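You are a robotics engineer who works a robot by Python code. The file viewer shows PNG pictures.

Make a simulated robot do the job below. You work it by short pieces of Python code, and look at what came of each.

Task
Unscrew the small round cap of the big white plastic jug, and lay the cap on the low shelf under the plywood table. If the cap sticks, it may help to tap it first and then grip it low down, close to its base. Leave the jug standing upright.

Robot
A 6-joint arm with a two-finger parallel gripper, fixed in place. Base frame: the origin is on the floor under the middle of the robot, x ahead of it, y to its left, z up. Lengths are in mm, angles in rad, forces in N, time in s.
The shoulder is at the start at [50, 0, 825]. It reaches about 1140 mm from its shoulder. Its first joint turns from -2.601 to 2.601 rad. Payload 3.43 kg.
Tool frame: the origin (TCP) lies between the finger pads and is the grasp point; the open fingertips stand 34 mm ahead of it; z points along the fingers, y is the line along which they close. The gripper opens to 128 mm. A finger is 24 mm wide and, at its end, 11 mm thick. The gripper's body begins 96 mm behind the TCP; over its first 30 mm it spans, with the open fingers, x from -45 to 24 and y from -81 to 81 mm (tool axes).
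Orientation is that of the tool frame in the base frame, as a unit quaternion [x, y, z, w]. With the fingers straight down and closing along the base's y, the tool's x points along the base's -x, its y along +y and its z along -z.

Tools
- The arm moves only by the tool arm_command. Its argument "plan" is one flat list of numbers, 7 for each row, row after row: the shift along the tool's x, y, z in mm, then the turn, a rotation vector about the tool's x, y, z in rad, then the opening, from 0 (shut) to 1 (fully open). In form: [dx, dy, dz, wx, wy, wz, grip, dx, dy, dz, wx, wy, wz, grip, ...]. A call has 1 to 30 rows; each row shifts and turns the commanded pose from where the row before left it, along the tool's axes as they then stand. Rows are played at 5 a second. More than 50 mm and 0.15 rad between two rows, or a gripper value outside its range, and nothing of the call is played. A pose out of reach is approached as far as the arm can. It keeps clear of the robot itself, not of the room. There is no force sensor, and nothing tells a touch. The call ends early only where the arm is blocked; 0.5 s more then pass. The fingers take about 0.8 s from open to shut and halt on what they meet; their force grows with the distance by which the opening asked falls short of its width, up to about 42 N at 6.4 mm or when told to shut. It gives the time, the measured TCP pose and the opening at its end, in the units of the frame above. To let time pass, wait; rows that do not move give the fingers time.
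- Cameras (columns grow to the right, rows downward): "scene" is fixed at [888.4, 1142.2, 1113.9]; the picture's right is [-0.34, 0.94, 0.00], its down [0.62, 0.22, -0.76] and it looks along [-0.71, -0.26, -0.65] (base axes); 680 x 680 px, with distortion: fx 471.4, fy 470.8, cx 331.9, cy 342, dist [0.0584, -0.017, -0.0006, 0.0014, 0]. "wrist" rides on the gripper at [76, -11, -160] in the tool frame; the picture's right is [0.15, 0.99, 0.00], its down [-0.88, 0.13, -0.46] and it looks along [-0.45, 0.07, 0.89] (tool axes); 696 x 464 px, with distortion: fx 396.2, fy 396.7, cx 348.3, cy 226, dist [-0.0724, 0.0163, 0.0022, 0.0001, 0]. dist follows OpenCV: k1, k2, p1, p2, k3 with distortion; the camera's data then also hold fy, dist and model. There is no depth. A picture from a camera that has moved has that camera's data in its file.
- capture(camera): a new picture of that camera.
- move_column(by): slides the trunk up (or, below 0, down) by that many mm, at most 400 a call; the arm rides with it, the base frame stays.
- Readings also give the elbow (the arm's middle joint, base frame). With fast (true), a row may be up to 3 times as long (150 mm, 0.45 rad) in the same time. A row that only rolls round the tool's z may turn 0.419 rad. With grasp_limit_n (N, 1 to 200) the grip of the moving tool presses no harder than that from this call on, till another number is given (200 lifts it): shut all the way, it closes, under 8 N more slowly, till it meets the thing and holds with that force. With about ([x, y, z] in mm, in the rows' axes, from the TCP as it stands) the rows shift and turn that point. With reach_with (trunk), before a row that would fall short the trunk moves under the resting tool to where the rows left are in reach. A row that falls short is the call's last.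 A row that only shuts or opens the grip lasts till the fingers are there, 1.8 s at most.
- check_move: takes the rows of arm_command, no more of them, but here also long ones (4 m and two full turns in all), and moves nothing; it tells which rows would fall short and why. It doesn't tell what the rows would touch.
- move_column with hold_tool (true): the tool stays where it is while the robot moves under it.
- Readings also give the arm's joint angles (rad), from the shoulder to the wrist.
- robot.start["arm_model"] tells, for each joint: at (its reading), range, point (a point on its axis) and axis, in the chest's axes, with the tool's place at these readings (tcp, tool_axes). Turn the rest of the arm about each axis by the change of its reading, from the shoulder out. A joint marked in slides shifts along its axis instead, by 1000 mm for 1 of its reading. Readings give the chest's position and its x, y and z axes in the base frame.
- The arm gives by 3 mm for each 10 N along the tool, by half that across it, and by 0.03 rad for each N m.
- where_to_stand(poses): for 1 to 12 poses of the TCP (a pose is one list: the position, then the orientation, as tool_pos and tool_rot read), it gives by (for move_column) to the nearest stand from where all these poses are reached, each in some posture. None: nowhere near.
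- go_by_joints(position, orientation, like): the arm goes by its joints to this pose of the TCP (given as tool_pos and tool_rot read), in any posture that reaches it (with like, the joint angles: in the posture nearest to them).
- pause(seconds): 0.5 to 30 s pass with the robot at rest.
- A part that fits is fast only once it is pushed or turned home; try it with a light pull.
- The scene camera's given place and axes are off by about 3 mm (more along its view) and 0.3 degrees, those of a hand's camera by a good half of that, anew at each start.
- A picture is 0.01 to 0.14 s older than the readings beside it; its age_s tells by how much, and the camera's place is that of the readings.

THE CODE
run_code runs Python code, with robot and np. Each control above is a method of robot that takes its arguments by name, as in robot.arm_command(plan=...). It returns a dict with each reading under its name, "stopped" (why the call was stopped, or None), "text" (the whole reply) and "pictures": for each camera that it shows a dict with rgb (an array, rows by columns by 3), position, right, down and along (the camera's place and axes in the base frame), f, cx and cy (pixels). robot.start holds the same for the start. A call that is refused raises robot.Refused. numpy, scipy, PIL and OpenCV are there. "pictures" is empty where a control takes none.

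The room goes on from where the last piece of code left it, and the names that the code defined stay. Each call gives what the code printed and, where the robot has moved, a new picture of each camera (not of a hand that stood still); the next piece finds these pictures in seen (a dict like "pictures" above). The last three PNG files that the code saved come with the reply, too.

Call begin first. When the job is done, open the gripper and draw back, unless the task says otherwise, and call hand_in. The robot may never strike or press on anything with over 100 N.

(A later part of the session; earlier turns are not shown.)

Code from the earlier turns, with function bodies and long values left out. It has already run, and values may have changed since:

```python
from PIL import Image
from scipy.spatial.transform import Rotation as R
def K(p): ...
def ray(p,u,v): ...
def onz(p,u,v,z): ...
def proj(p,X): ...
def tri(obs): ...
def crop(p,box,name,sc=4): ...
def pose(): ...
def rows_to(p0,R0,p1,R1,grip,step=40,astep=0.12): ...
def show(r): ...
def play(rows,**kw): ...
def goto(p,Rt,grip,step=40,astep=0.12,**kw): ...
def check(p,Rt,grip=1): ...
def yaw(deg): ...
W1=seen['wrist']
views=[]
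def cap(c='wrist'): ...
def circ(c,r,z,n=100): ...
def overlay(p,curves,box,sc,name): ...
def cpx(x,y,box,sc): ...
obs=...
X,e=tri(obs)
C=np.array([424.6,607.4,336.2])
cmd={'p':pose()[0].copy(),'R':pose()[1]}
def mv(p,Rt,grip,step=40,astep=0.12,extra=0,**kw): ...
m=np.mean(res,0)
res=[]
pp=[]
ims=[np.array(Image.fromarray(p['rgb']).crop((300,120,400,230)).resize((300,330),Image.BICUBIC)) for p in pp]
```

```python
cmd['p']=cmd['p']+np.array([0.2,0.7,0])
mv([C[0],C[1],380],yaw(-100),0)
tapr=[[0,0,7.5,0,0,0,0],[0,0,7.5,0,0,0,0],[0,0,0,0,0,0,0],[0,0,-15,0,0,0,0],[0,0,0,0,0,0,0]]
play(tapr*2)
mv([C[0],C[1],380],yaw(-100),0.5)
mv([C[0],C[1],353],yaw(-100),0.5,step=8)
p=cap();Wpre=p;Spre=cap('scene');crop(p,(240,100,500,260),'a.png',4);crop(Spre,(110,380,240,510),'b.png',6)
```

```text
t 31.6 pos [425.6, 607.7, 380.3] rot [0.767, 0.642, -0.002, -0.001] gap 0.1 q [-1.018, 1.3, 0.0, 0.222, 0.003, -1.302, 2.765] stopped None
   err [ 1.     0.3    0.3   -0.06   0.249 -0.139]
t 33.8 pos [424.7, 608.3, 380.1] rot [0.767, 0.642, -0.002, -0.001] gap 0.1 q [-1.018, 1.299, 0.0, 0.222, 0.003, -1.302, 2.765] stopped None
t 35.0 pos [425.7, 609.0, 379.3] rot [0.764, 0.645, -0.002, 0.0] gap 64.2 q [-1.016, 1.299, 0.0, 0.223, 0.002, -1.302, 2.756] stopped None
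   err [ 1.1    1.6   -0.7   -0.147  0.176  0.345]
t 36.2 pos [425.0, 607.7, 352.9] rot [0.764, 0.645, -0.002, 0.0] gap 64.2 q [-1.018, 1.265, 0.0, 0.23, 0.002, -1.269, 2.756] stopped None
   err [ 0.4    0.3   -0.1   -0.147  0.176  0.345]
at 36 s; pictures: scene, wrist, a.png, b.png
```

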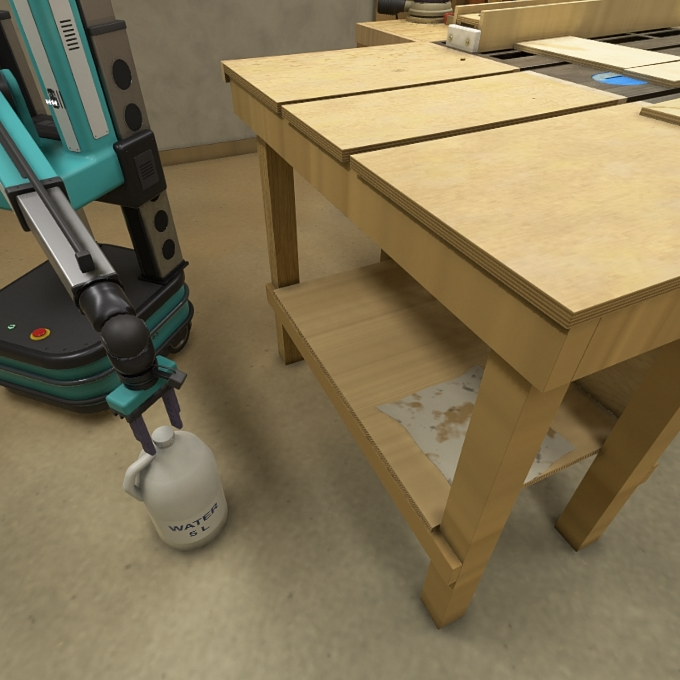

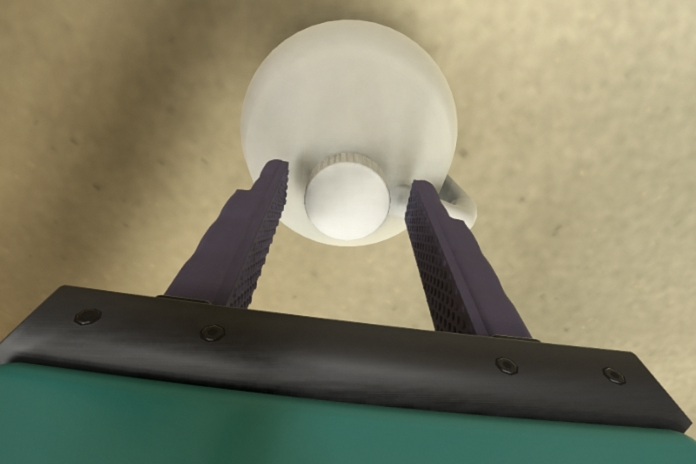

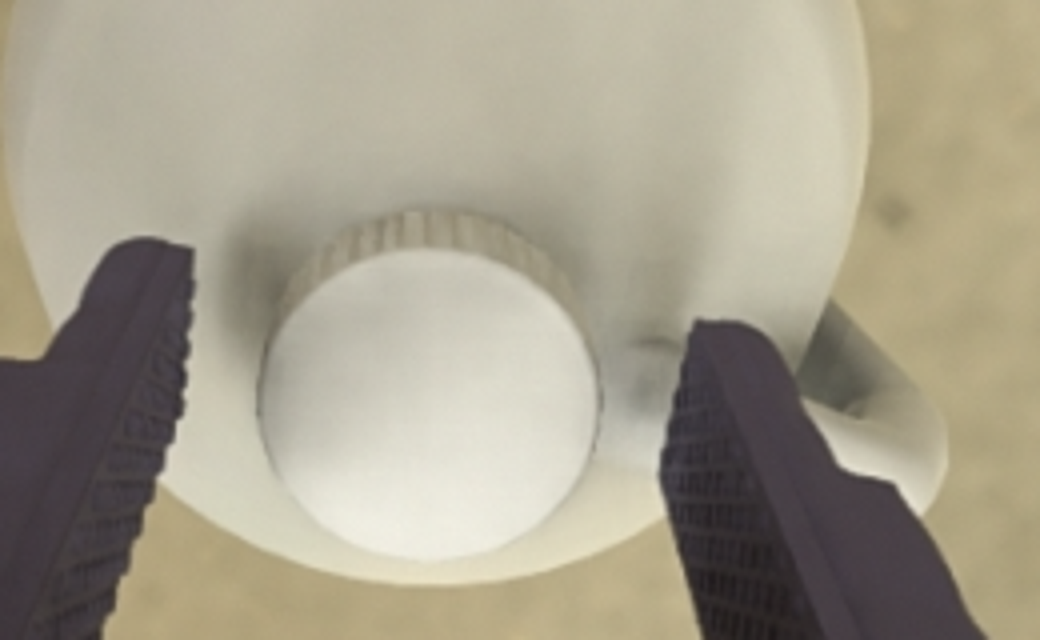

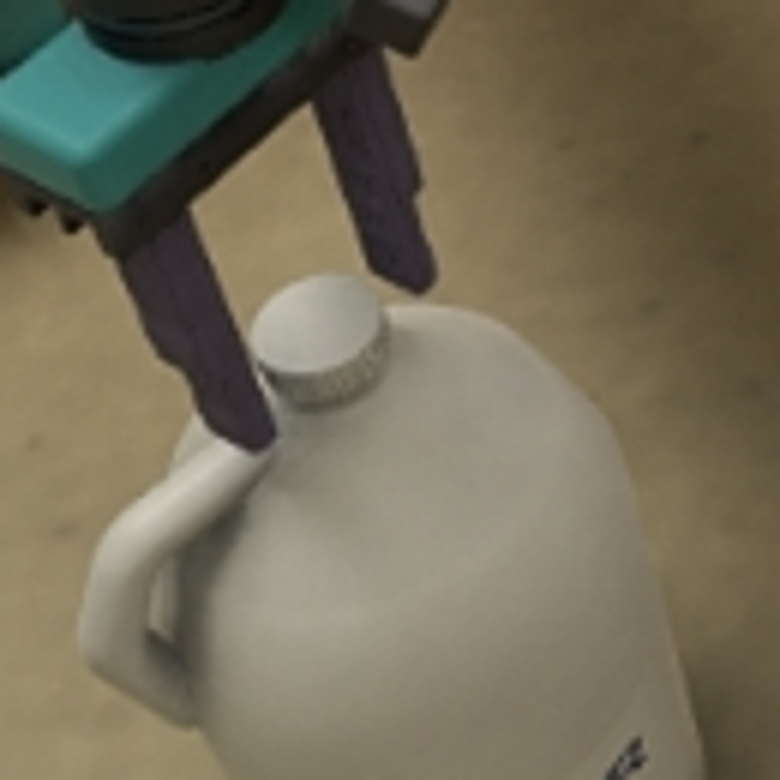

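```python
mv([C[0],C[1],353],yaw(-100),0,extra=1)
Wg=cap();Sg=cap('scene')
mv([C[0],C[1],353],yaw(-85),0,astep=0.05)
W=cap();S=cap('scene')
def side(ps,box,sc,name):
    Image.fromarray(np.hstack([np.array(Image.fromarray(p['rgb']).crop(box).resize(((box[2]-box[0])*sc,(box[3]-box[1])*sc),Image.BICUBIC)) for p in ps])).save(name)
side([Sg,S],(110,400,240,560),5,'a.png');side([Wg,W],(230,10,500,280),3,'b.png')
```

```text
t 37.5 pos [424.6, 607.8, 352.7] rot [0.764, 0.645, -0.002, 0.0] gap 41.9 q [-1.018, 1.265, 0.0, 0.23, 0.002, -1.267, 2.758] stopped None
   err [ 0.     0.4   -0.3   -0.147  0.176  0.345]
t 39.1 pos [424.5, 608.1, 354.6] rot [0.676, 0.737, -0.001, 0.0] gap 41.9 q [-1.018, 1.265, 0.0, 0.23, 0.0, -1.267, 2.501] stopped None
   err [-0.1    0.7    1.6   -0.084  0.077 -0.056]
at 39 s; pictures: scene, wrist, a.png, b.png
```

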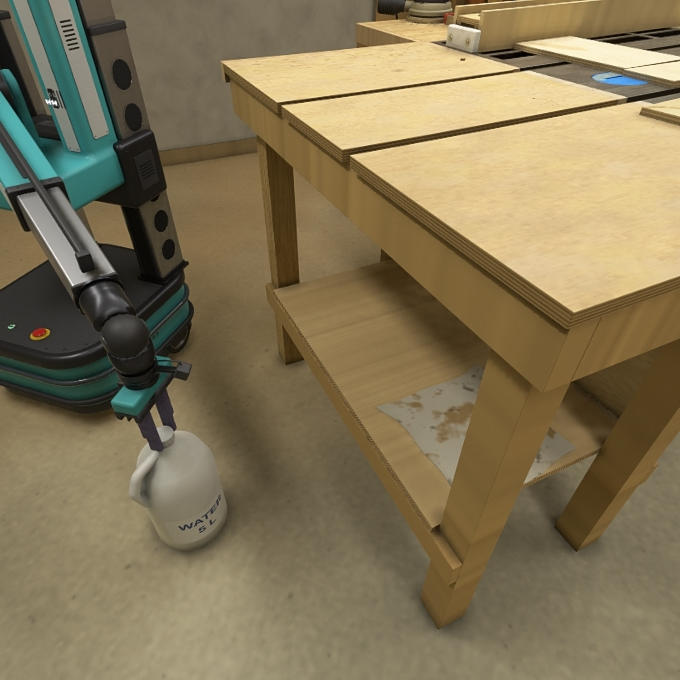

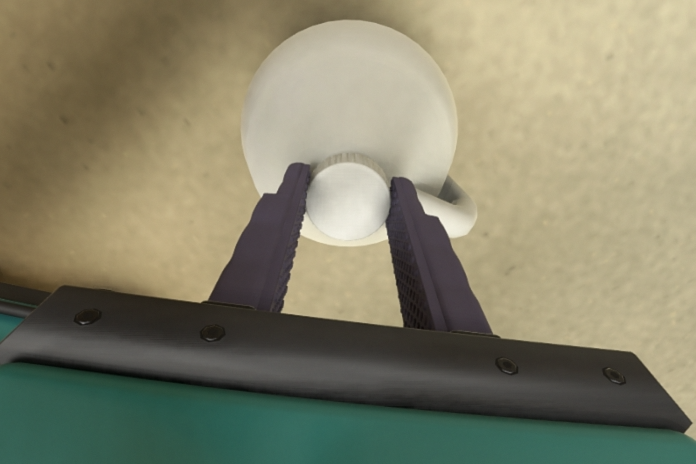

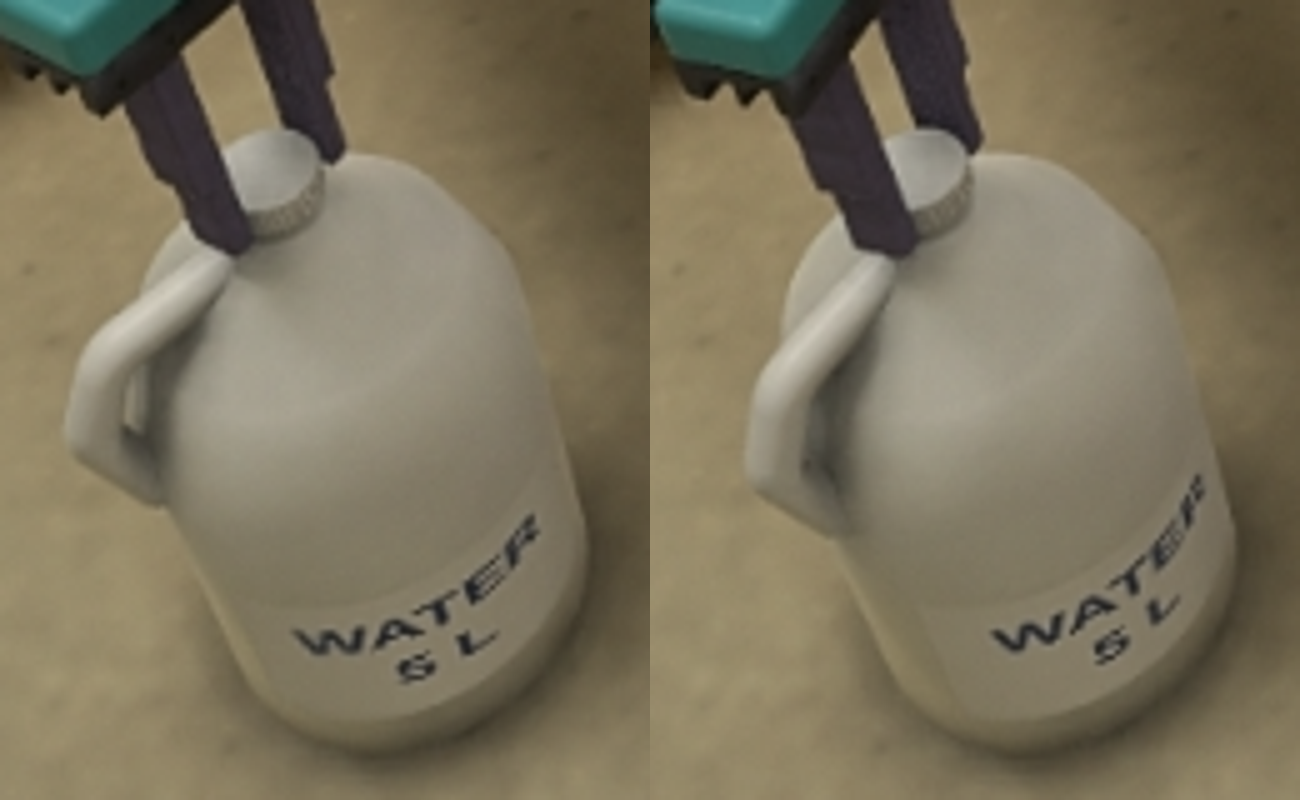

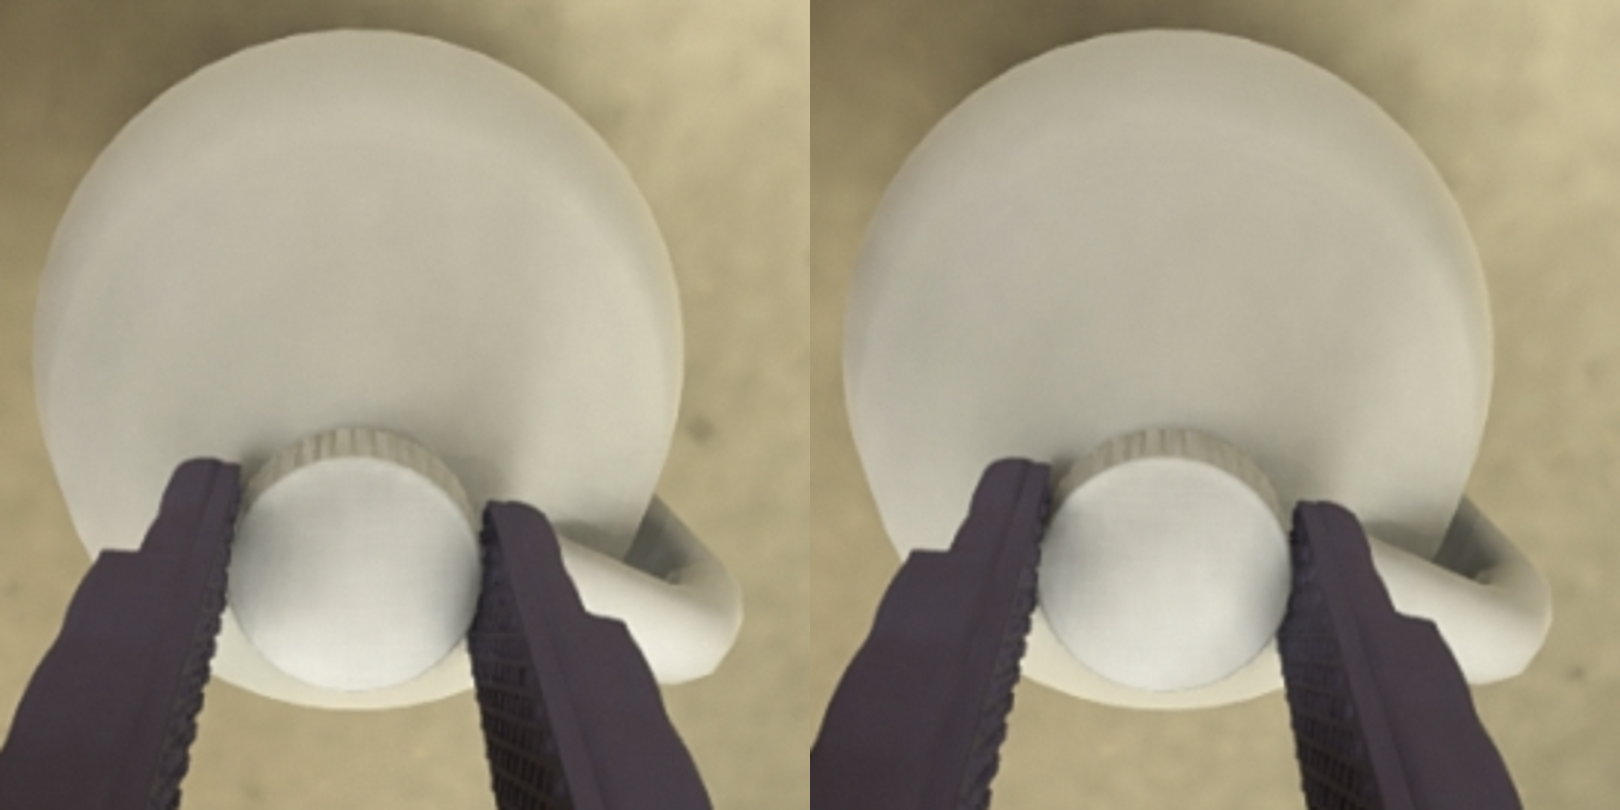

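```python
mv([C[0],C[1],353],yaw(-103),0,astep=0.05)
W0_=cap();S0_=cap('scene')
mv([C[0],C[1],349],yaw(-103),0,step=2)
mv([C[0],C[1],345.5],yaw(-103),0,step=2)
Wg=cap();Sg=cap('scene')
mv([C[0],C[1],345.5],yaw(-91),0,astep=0.04)
W=cap();S=cap('scene')
side([S0_,Sg,S],(110,400,240,560),4,'a.png');side([W0_,Wg,W],(280,130,500,280),3,'b.png')
```

```text
t 40.7 pos [424.4, 607.1, 352.9] rot [0.781, 0.625, 0.0, 0.0] gap 41.9 q [-1.018, 1.265, 0.0, 0.229, 0.002, -1.267, 2.808] stopped None
   err [-0.2   -0.3   -0.1    0.     0.     0.338]
t 41.3 pos [424.4, 607.4, 352.9] rot [0.78, 0.625, -0.001, 0.0] gap 41.9 q [-1.018, 1.264, 0.0, 0.23, 0.002, -1.267, 2.808] stopped None
   err [-0.2    0.     3.9   -0.071  0.09   0.409]
t 42.0 pos [424.5, 607.1, 352.8] rot [0.78, 0.625, 0.0, 0.0] gap 41.9 q [-1.018, 1.264, 0.0, 0.23, 0.002, -1.265, 2.808] stopped None
   err [-0.1   -0.3    7.3    0.     0.     0.409]
t 43.5 pos [426.5, 607.8, 352.6] rot [0.72, 0.694, -0.001, 0.0] gap 41.9 q [-1.018, 1.264, 0.0, 0.23, 0.002, -1.267, 2.625] stopped None
   err [ 1.9    0.4    7.1   -0.08   0.082 -1.107]
at 43 s; pictures: scene, wrist, a.png, b.png
```

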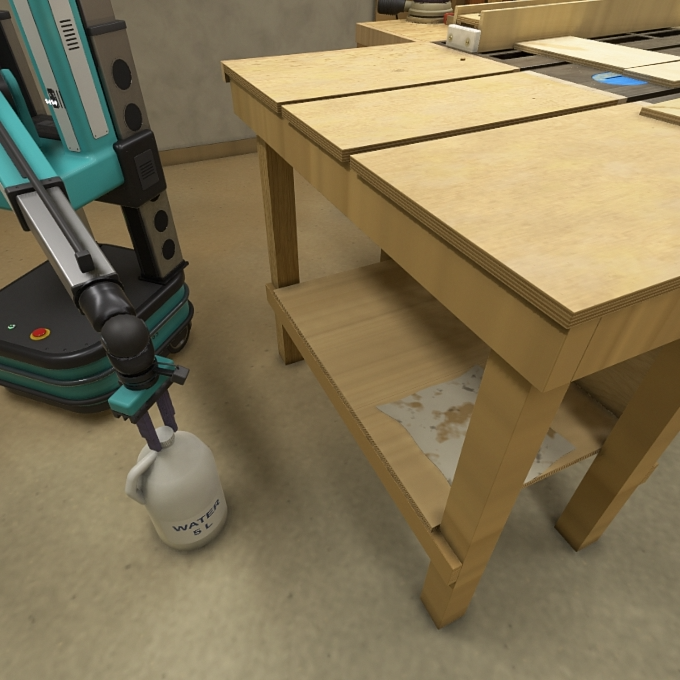

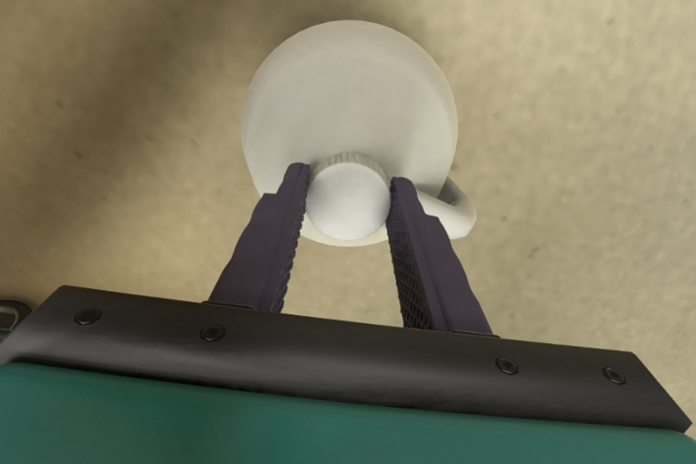

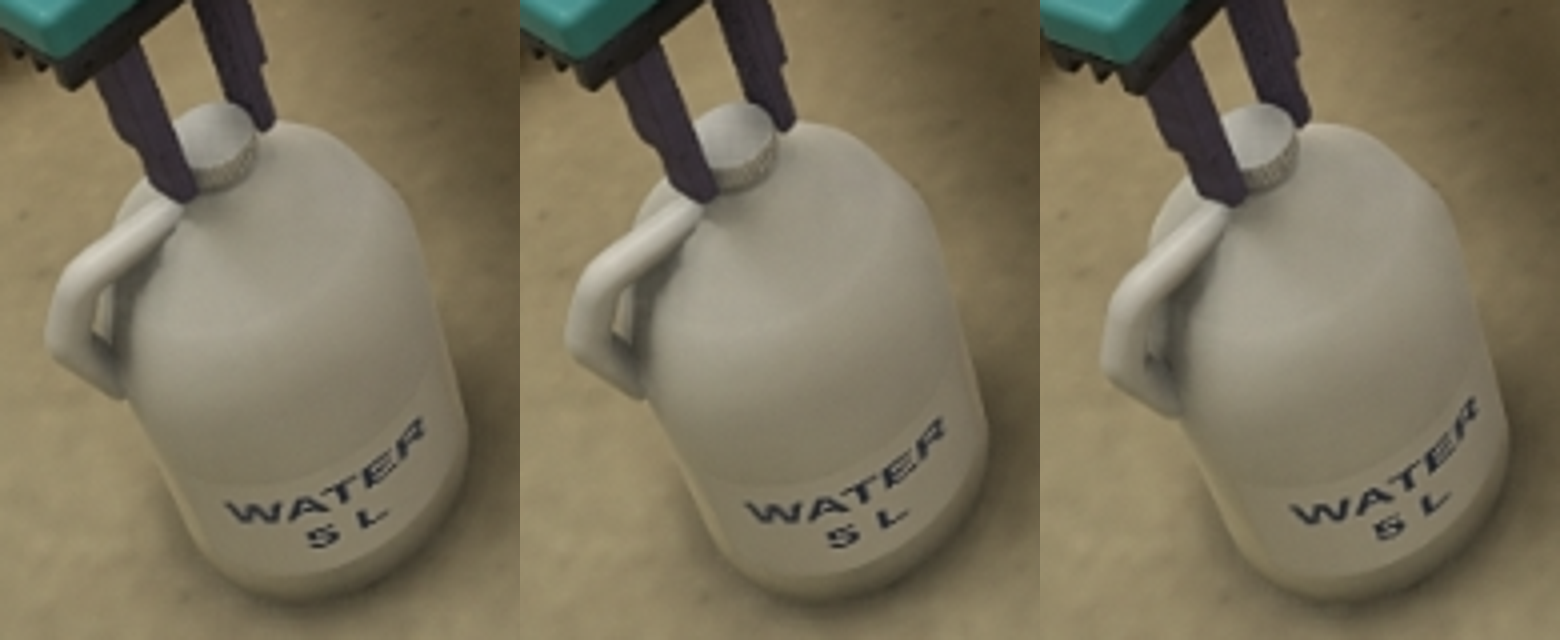

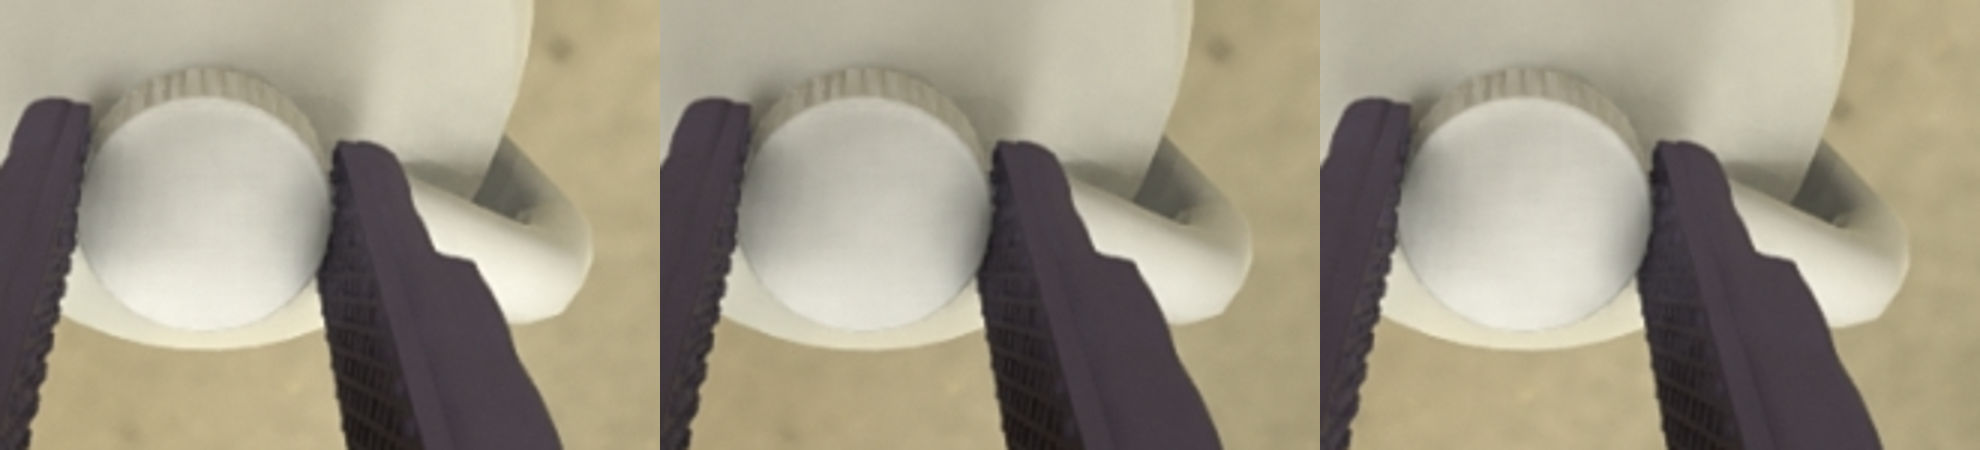

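```python
mv([C[0],C[1],352.8],yaw(-92),0,step=3)
mv([C[0],C[1],352.8],yaw(-105),0,astep=0.05)
W0_=cap();S0_=cap('scene')
mv([C[0],C[1],345],yaw(-105),0,step=2.5)
r=mv([C[0],C[1],339.7],yaw(-105),0,step=2)
Wg=cap();Sg=cap('scene')
if not r['stopped']:
    mv([C[0],C[1],339.7],yaw(-93),0,astep=0.04)
W=cap();S=cap('scene')
side([S0_,Sg,S],(110,400,240,560),4,'a.png');side([W0_,Wg,W],(280,130,500,280),3,'b.png')
```

```text
t 44.2 pos [426.4, 607.3, 352.7] rot [0.719, 0.695, 0.0, -0.001] gap 41.9 q [-1.018, 1.265, 0.0, 0.229, 0.003, -1.265, 2.618] stopped None
   err [ 1.8   -0.1   -0.1    0.082  0.08   0.055]
t 45.5 pos [424.3, 607.6, 352.8] rot [0.792, 0.611, -0.002, -0.001] gap 41.9 q [-1.018, 1.264, 0.0, 0.229, 0.002, -1.267, 2.841] stopped None
   err [-0.3    0.2    0.    -0.049  0.252  0.298]
t 46.6 pos [424.2, 607.9, 352.8] rot [0.792, 0.611, -0.002, -0.001] gap 41.9 q [-1.018, 1.264, 0.0, 0.23, 0.002, -1.267, 2.843] stopped None
   err [-0.4    0.5    7.8   -0.049  0.252  0.298]
t 47.3 pos [424.2, 607.9, 352.7] rot [0.792, 0.611, -0.002, -0.001] gap 41.9 q [-1.018, 1.262, 0.0, 0.23, 0.002, -1.265, 2.843] stopped None
   err [-0.4    0.5   13.    -0.049  0.252  0.298]
t 48.8 pos [424.2, 608.0, 352.8] rot [0.732, 0.681, -0.001, 0.0] gap 41.9 q [-1.018, 1.264, 0.0, 0.23, 0.002, -1.267, 2.662] stopped None
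   err [-0.4    0.6   13.1   -0.079  0.083 -1.134]
at 49 s; pictures: scene, wrist, a.png, b.png
```

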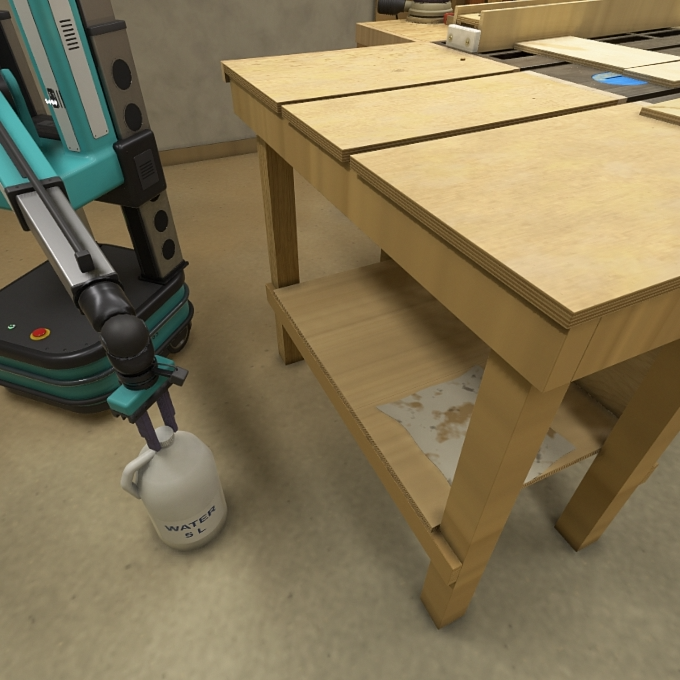

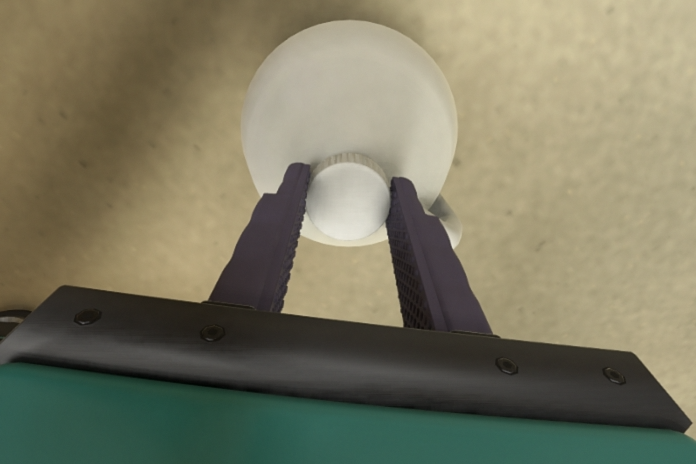

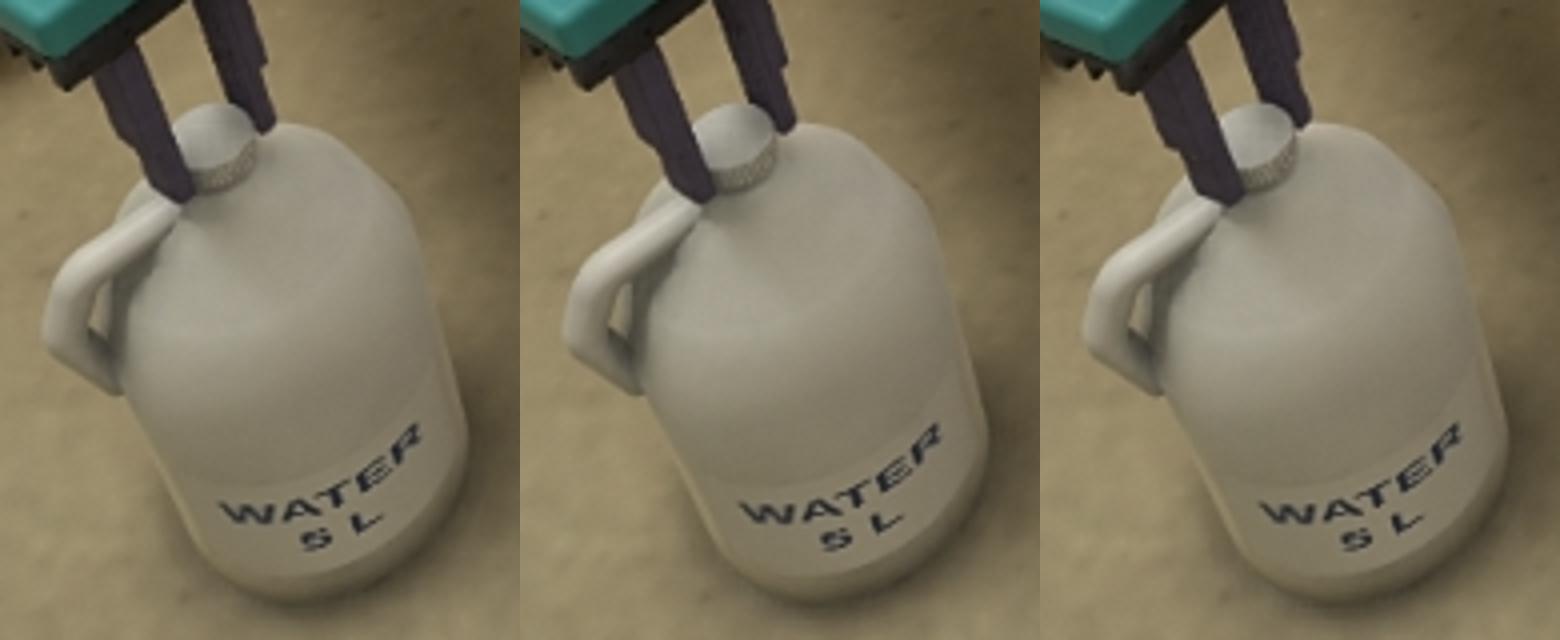

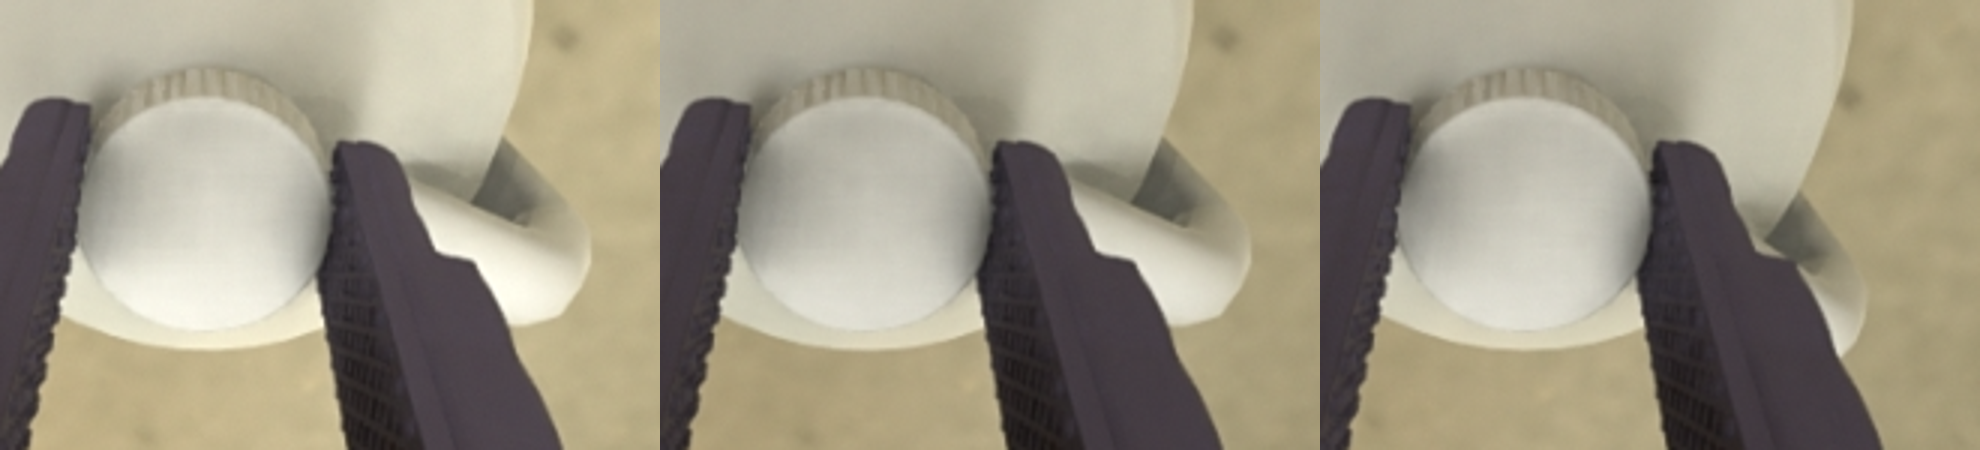

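```python
Sref=S
def jugdiff(S):
    a=Sref['rgb'][490:545,160:225].astype(float).mean(2);b=S['rgb'][490:545,160:225].astype(float).mean(2)
    return round(float(np.corrcoef(a.ravel(),b.ravel())[0,1]),3)
Ws=[];Ss=[]
for y in (-78,-60,-40):
    r=mv([C[0],C[1],340],yaw(y),0,astep=0.06)
    W=cap();S=cap('scene');Ws.append(W);Ss.append(S);d=jugdiff(S);print('   label match',d)
    if d<0.9 or r['stopped']: break
side(Ss,(110,400,240,560),4,'a.png');side(Ws,(280,130,500,280),3,'b.png')
```

```text
t 50.0 pos [424.1, 608.0, 353.0] rot [0.635, 0.773, -0.001, 0.0] gap 41.9 q [-1.018, 1.264, 0.0, 0.23, 0.0, -1.267, 2.391] stopped None
   err [-0.5    0.6   13.    -0.089  0.072 -0.804]
   label match 0.998
t 51.5 pos [423.9, 608.0, 353.2] rot [0.502, 0.865, -0.002, 0.0] gap 41.9 q [-1.018, 1.264, 0.0, 0.23, 0.0, -1.267, 2.07] stopped None
   err [-0.7    0.6   13.2   -0.198  0.115 -0.257]
   label match 0.996
t 53.0 pos [425.3, 608.2, 352.2] rot [0.345, 0.939, -0.001, 0.0] gap 41.9 q [-1.018, 1.264, 0.0, 0.23, 0.0, -1.267, 1.723] stopped None
   err [ 0.7    0.8   12.2   -0.108  0.039 -0.348]
   label match 0.992
at 53 s; pictures: scene, wrist, a.png, b.png
```

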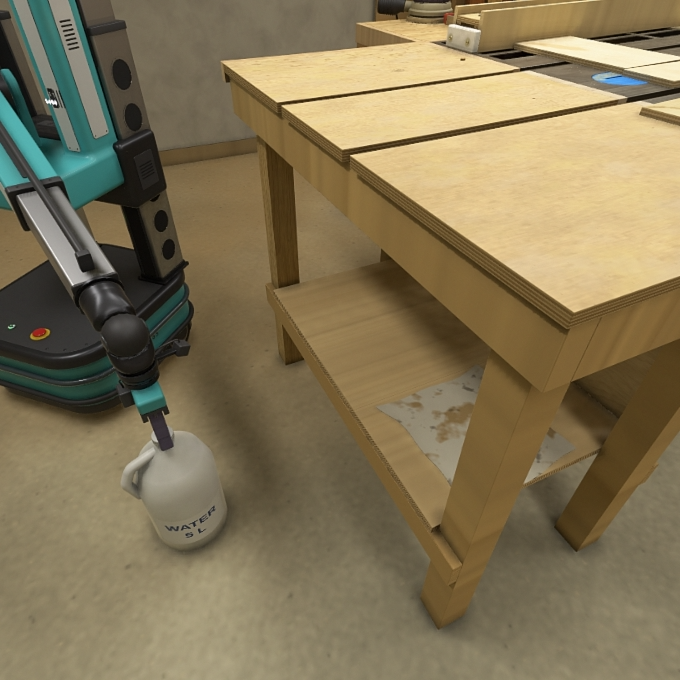

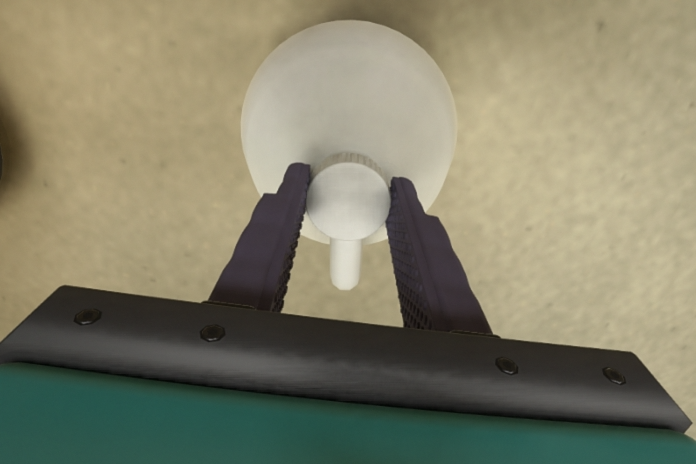

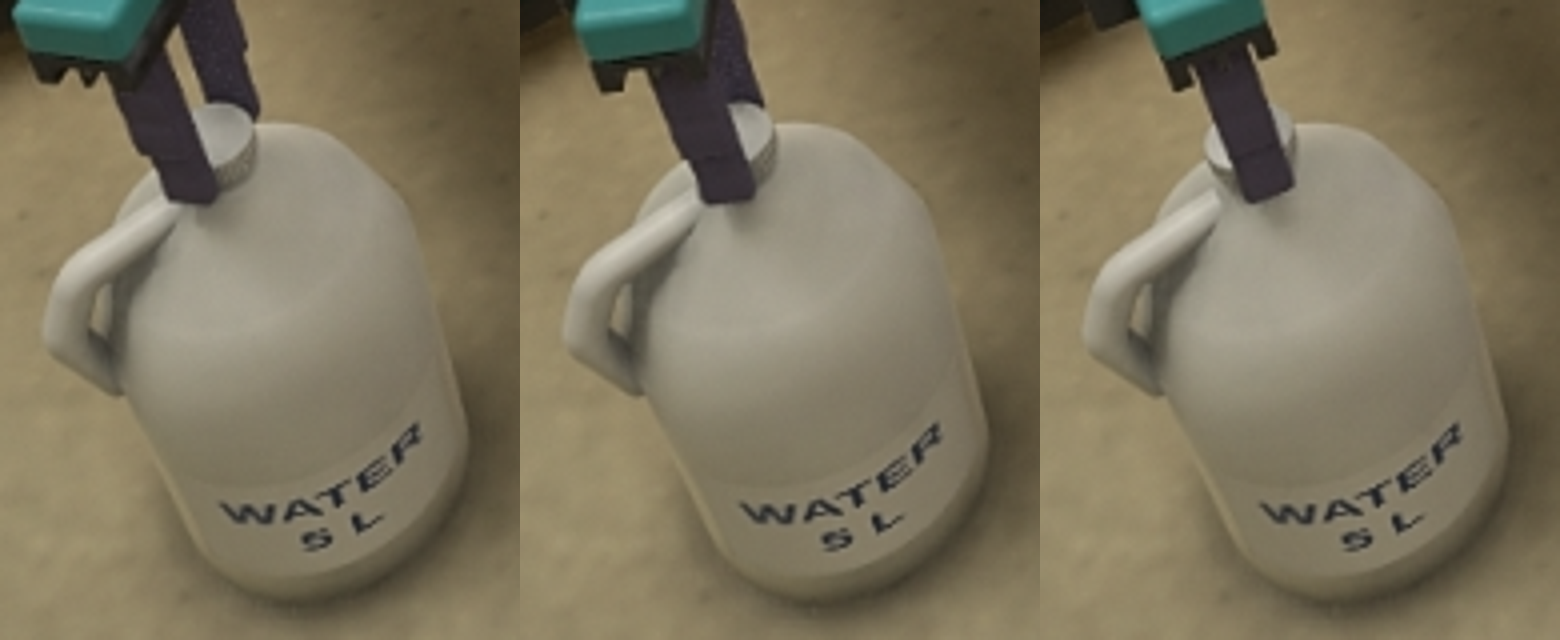

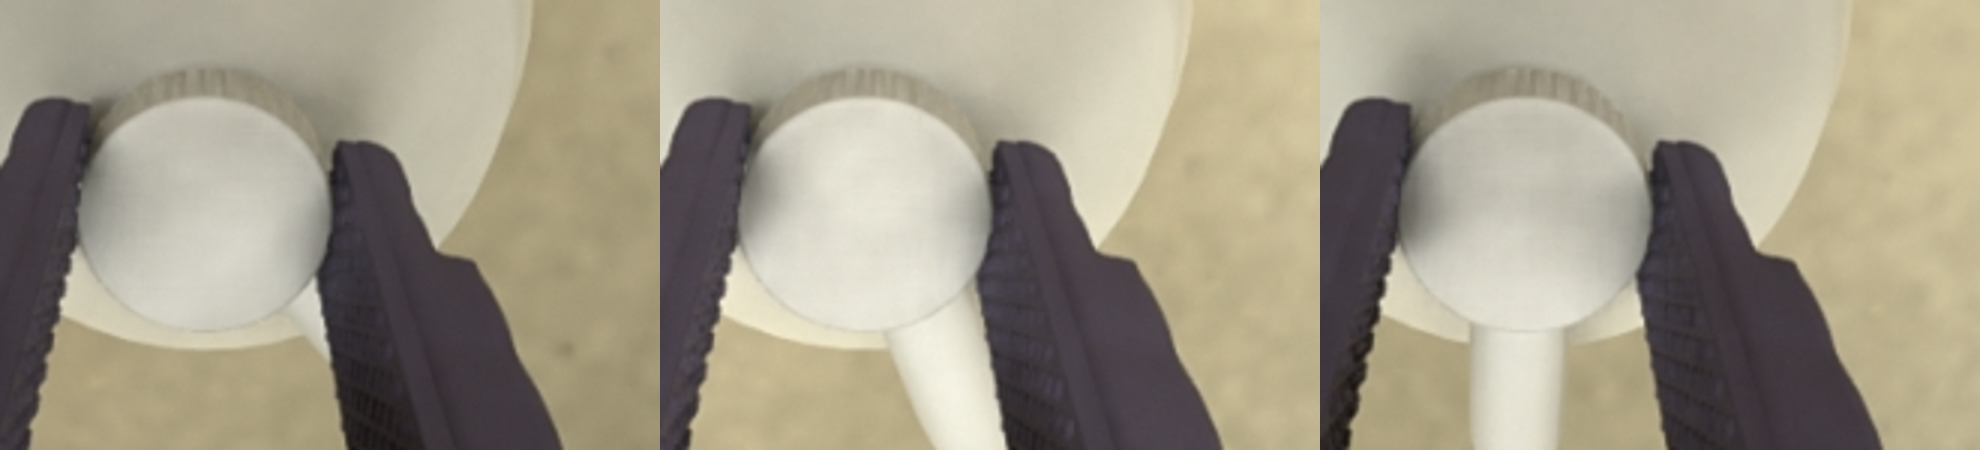

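```python
mv([C[0],C[1],348.5],yaw(-40),0,step=3)
Ws=[];Ss=[]
for y in (-20,5,30,55,80,105,130,155,180,200,220):
    r=mv([C[0],C[1],348.5+(y+40)/360*3],yaw(y),0,astep=0.11)
    S=cap('scene');Ss.append(S);d=jugdiff(S);print('   label match',d)
    if d<0.9 or r['stopped']: break
side([Ss[0],Ss[len(Ss)//2],Ss[-1]],(110,400,240,560),4,'a.png')
```

```text
t 53.8 pos [425.2, 608.1, 352.3] rot [0.345, 0.939, -0.001, 0.001] gap 41.9 q [-1.018, 1.265, 0.0, 0.229, 0.0, -1.267, 1.721] stopped None
   err [ 0.6    0.7    3.8   -0.147 -0.068 -0.348]
t 55.0 pos [425.2, 608.0, 352.5] rot [0.174, 0.985, -0.001, 0.0] gap 41.9 q [-1.018, 1.265, 0.0, 0.229, -0.002, -1.267, 1.37] stopped None
   err [ 0.6    0.6    3.833 -0.113  0.02  -0.036]
   label match 0.991
t 56.1 pos [424.9, 607.6, 354.6] rot [-0.04, 0.999, -0.002, 0.0] gap 41.9 q [-1.018, 1.265, 0.0, 0.23, 0.0, -1.271, 0.937] stopped None
   err [ 0.3    0.2    5.725 -0.229 -0.01  -0.414]
   label match 0.982
t 57.2 pos [424.6, 607.1, 354.8] rot [-0.256, 0.967, -0.001, 0.001] gap 41.9 q [-1.018, 1.265, 0.0, 0.229, -0.002, -1.265, 0.501] stopped None
   err [ 0.    -0.3    5.717 -0.081 -0.14  -0.344]
   label match 0.986
t 58.3 pos [424.5, 607.5, 355.4] rot [-0.461, 0.887, -0.002, 0.0] gap 41.9 q [-1.019, 1.265, 0.0, 0.229, -0.003, -1.267, 0.061] stopped None
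   err [-0.1    0.1    6.108 -0.203 -0.106 -0.076]
   label match 0.97
t 59.5 pos [424.7, 608.0, 355.6] rot [-0.644, 0.765, -0.002, 0.001] gap 41.9 q [-1.019, 1.267, 0.0, 0.229, -0.003, -1.267, -0.377] stopped None
   err [ 0.1    0.6    6.1   -0.102 -0.235  0.183]
   label match 0.885
at 60 s; pictures: scene, wrist, a.png
```

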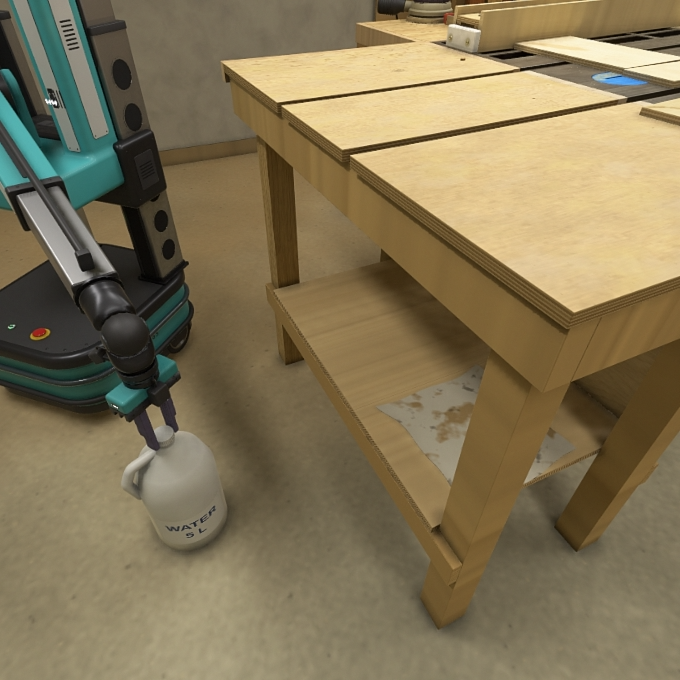

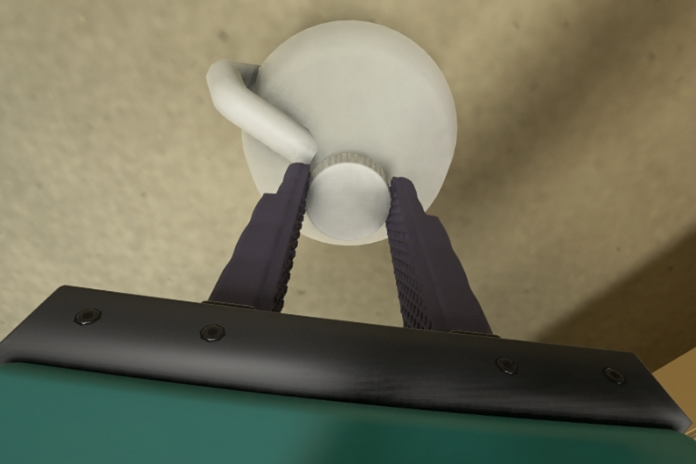

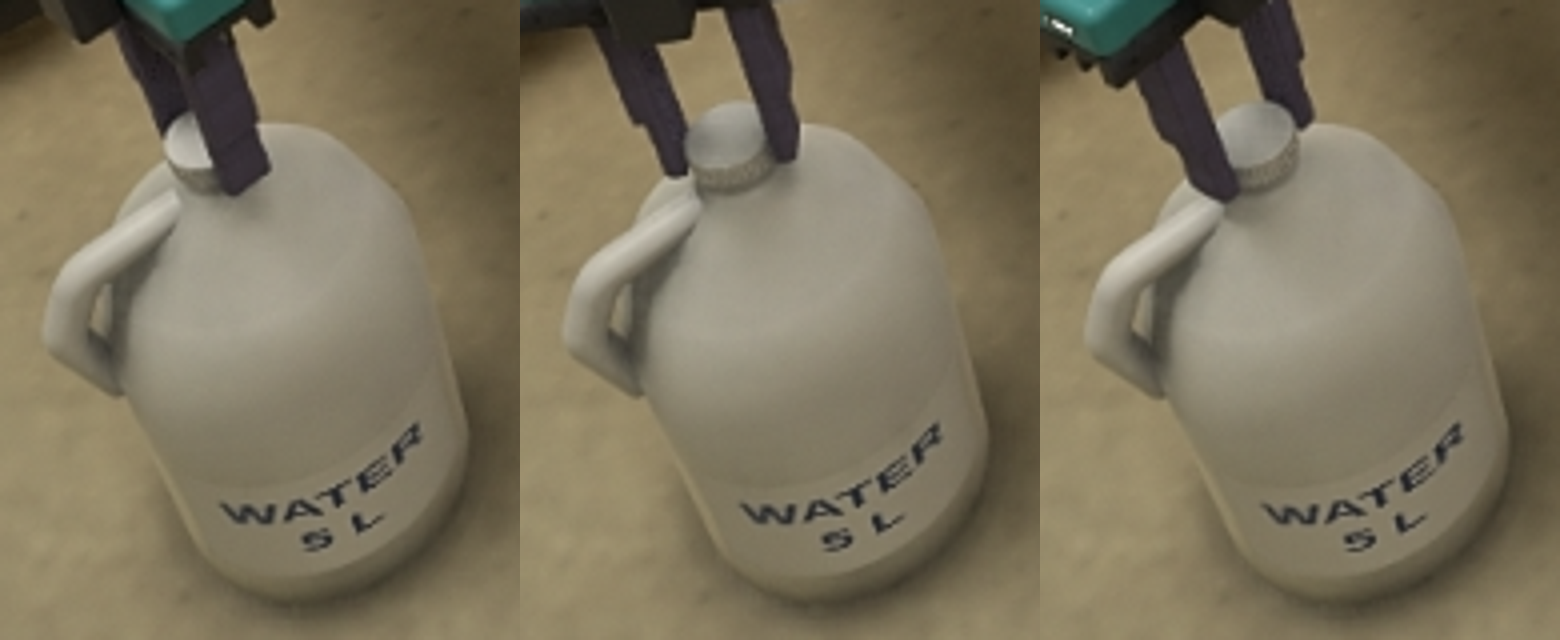

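```python
Ss=[];Sref=S
for y in (105,130,155,180,200,222):
    r=mv([C[0],C[1],349.5+(y+40)/360*4],yaw(y),0,astep=0.11)
    S=cap('scene');Ss.append(S);d=jugdiff(S);Sref=S;print('   label match',d)
    if d<0.8 or r['stopped']: break
side([Ss[0],Ss[len(Ss)//2],Ss[-1]],(110,400,240,560),4,'a.png')
```

```text
t 60.7 pos [424.9, 607.9, 355.9] rot [0.792, -0.61, 0.001, -0.003] gap 41.9 q [-1.018, 1.267, 0.0, 0.227, -0.002, -1.264, -0.812] stopped None
   err [ 0.3    0.5    4.789  0.203 -0.3   -0.207]
   label match 0.971
t 61.9 pos [425.0, 609.2, 354.3] rot [0.906, -0.422, 0.0, -0.001] gap 41.9 q [-1.018, 1.267, 0.0, 0.229, 0.002, -1.265, -1.251] stopped None
   err [ 0.4    1.8    2.911  0.104 -0.048  0.049]
   label match 0.886
t 63.1 pos [424.7, 609.0, 354.6] rot [0.976, -0.217, -0.001, -0.003] gap 41.9 q [-1.018, 1.267, 0.0, 0.229, 0.003, -1.264, -1.689] stopped None
   err [ 0.1    1.6    2.933  0.36   0.037 -0.07 ]
   label match 0.96
t 64.2 pos [424.7, 608.7, 354.7] rot [1.0, -0.002, -0.001, -0.002] gap 41.9 q [-1.018, 1.267, 0.0, 0.229, 0.003, -1.265, -2.122] stopped None
   err [ 0.1    1.3    2.756  0.229  0.115 -0.229]
   label match 0.991
t 65.4 pos [424.5, 609.0, 354.7] rot [0.985, 0.173, -0.001, -0.002] gap 41.9 q [-1.018, 1.269, 0.0, 0.229, 0.003, -1.267, -2.475] stopped None
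   err [-0.1    1.6    2.533  0.206  0.153 -0.077]
   label match 0.998
t 66.5 pos [425.6, 607.9, 356.1] rot [0.934, 0.356, -0.002, -0.002] gap 41.9 q [-1.018, 1.267, 0.0, 0.229, 0.005, -1.267, -2.855] stopped None
   err [ 1.     0.5    3.689  0.132  0.296 -0.271]
   label match 0.981
at 66 s; pictures: scene, wrist, a.png
```

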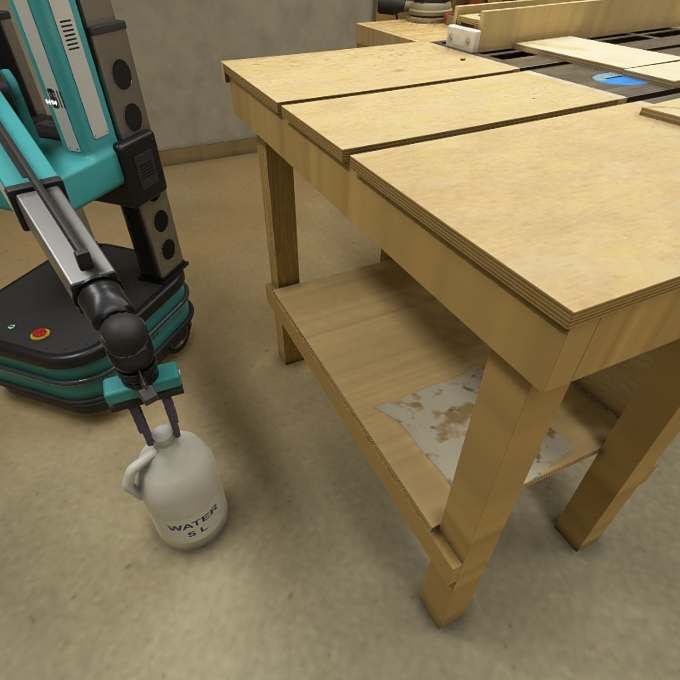

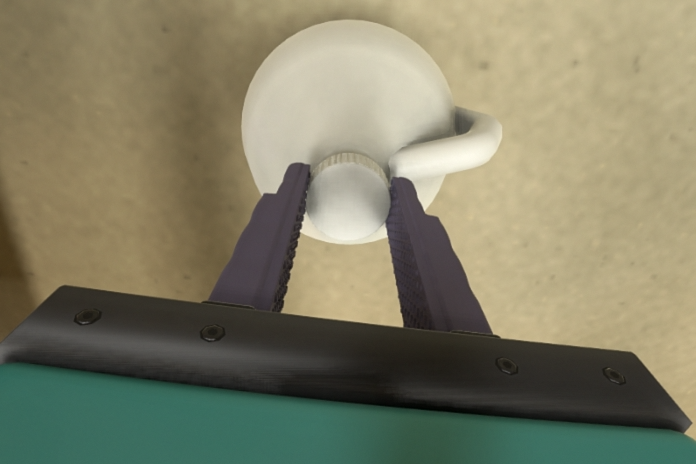

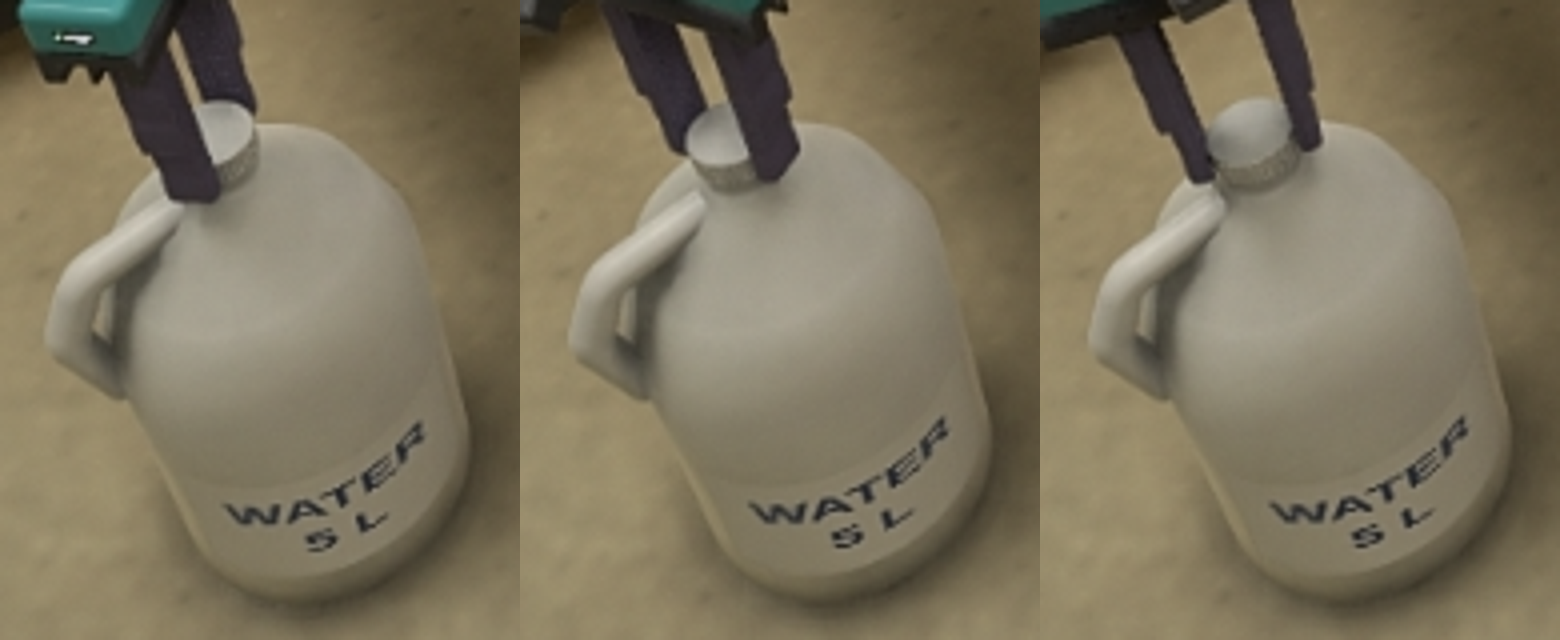

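```python
mv([C[0],C[1],355.5],yaw(222),0,step=2)
Wa=cap();Sa=cap('scene')
mv([C[0],C[1],360.5],yaw(222),0,step=1.5)
Wb=cap();Sb=cap('scene')
side([Sa,Sb],(110,400,240,560),5,'a.png');side([Wa,Wb],(230,10,510,280),3,'b.png')
Sref=Sa;print(jugdiff(Sb))
```

```text
t 66.9 pos [425.4, 608.2, 356.0] rot [0.934, 0.356, -0.001, -0.002] gap 41.9 q [-1.018, 1.269, 0.0, 0.229, 0.003, -1.267, -2.855] stopped None
   err [ 0.8    0.8    0.5    0.173  0.189 -0.271]
t 68.0 pos [425.2, 608.2, 360.4] rot [0.934, 0.358, -0.001, -0.003] gap 41.9 q [-1.018, 1.274, 0.0, 0.225, 0.005, -1.272, -2.859] stopped None
   err [ 0.6    0.8   -0.1    0.28   0.23  -0.057]
0.982
at 68 s; pictures: scene, wrist, a.png, b.png
```

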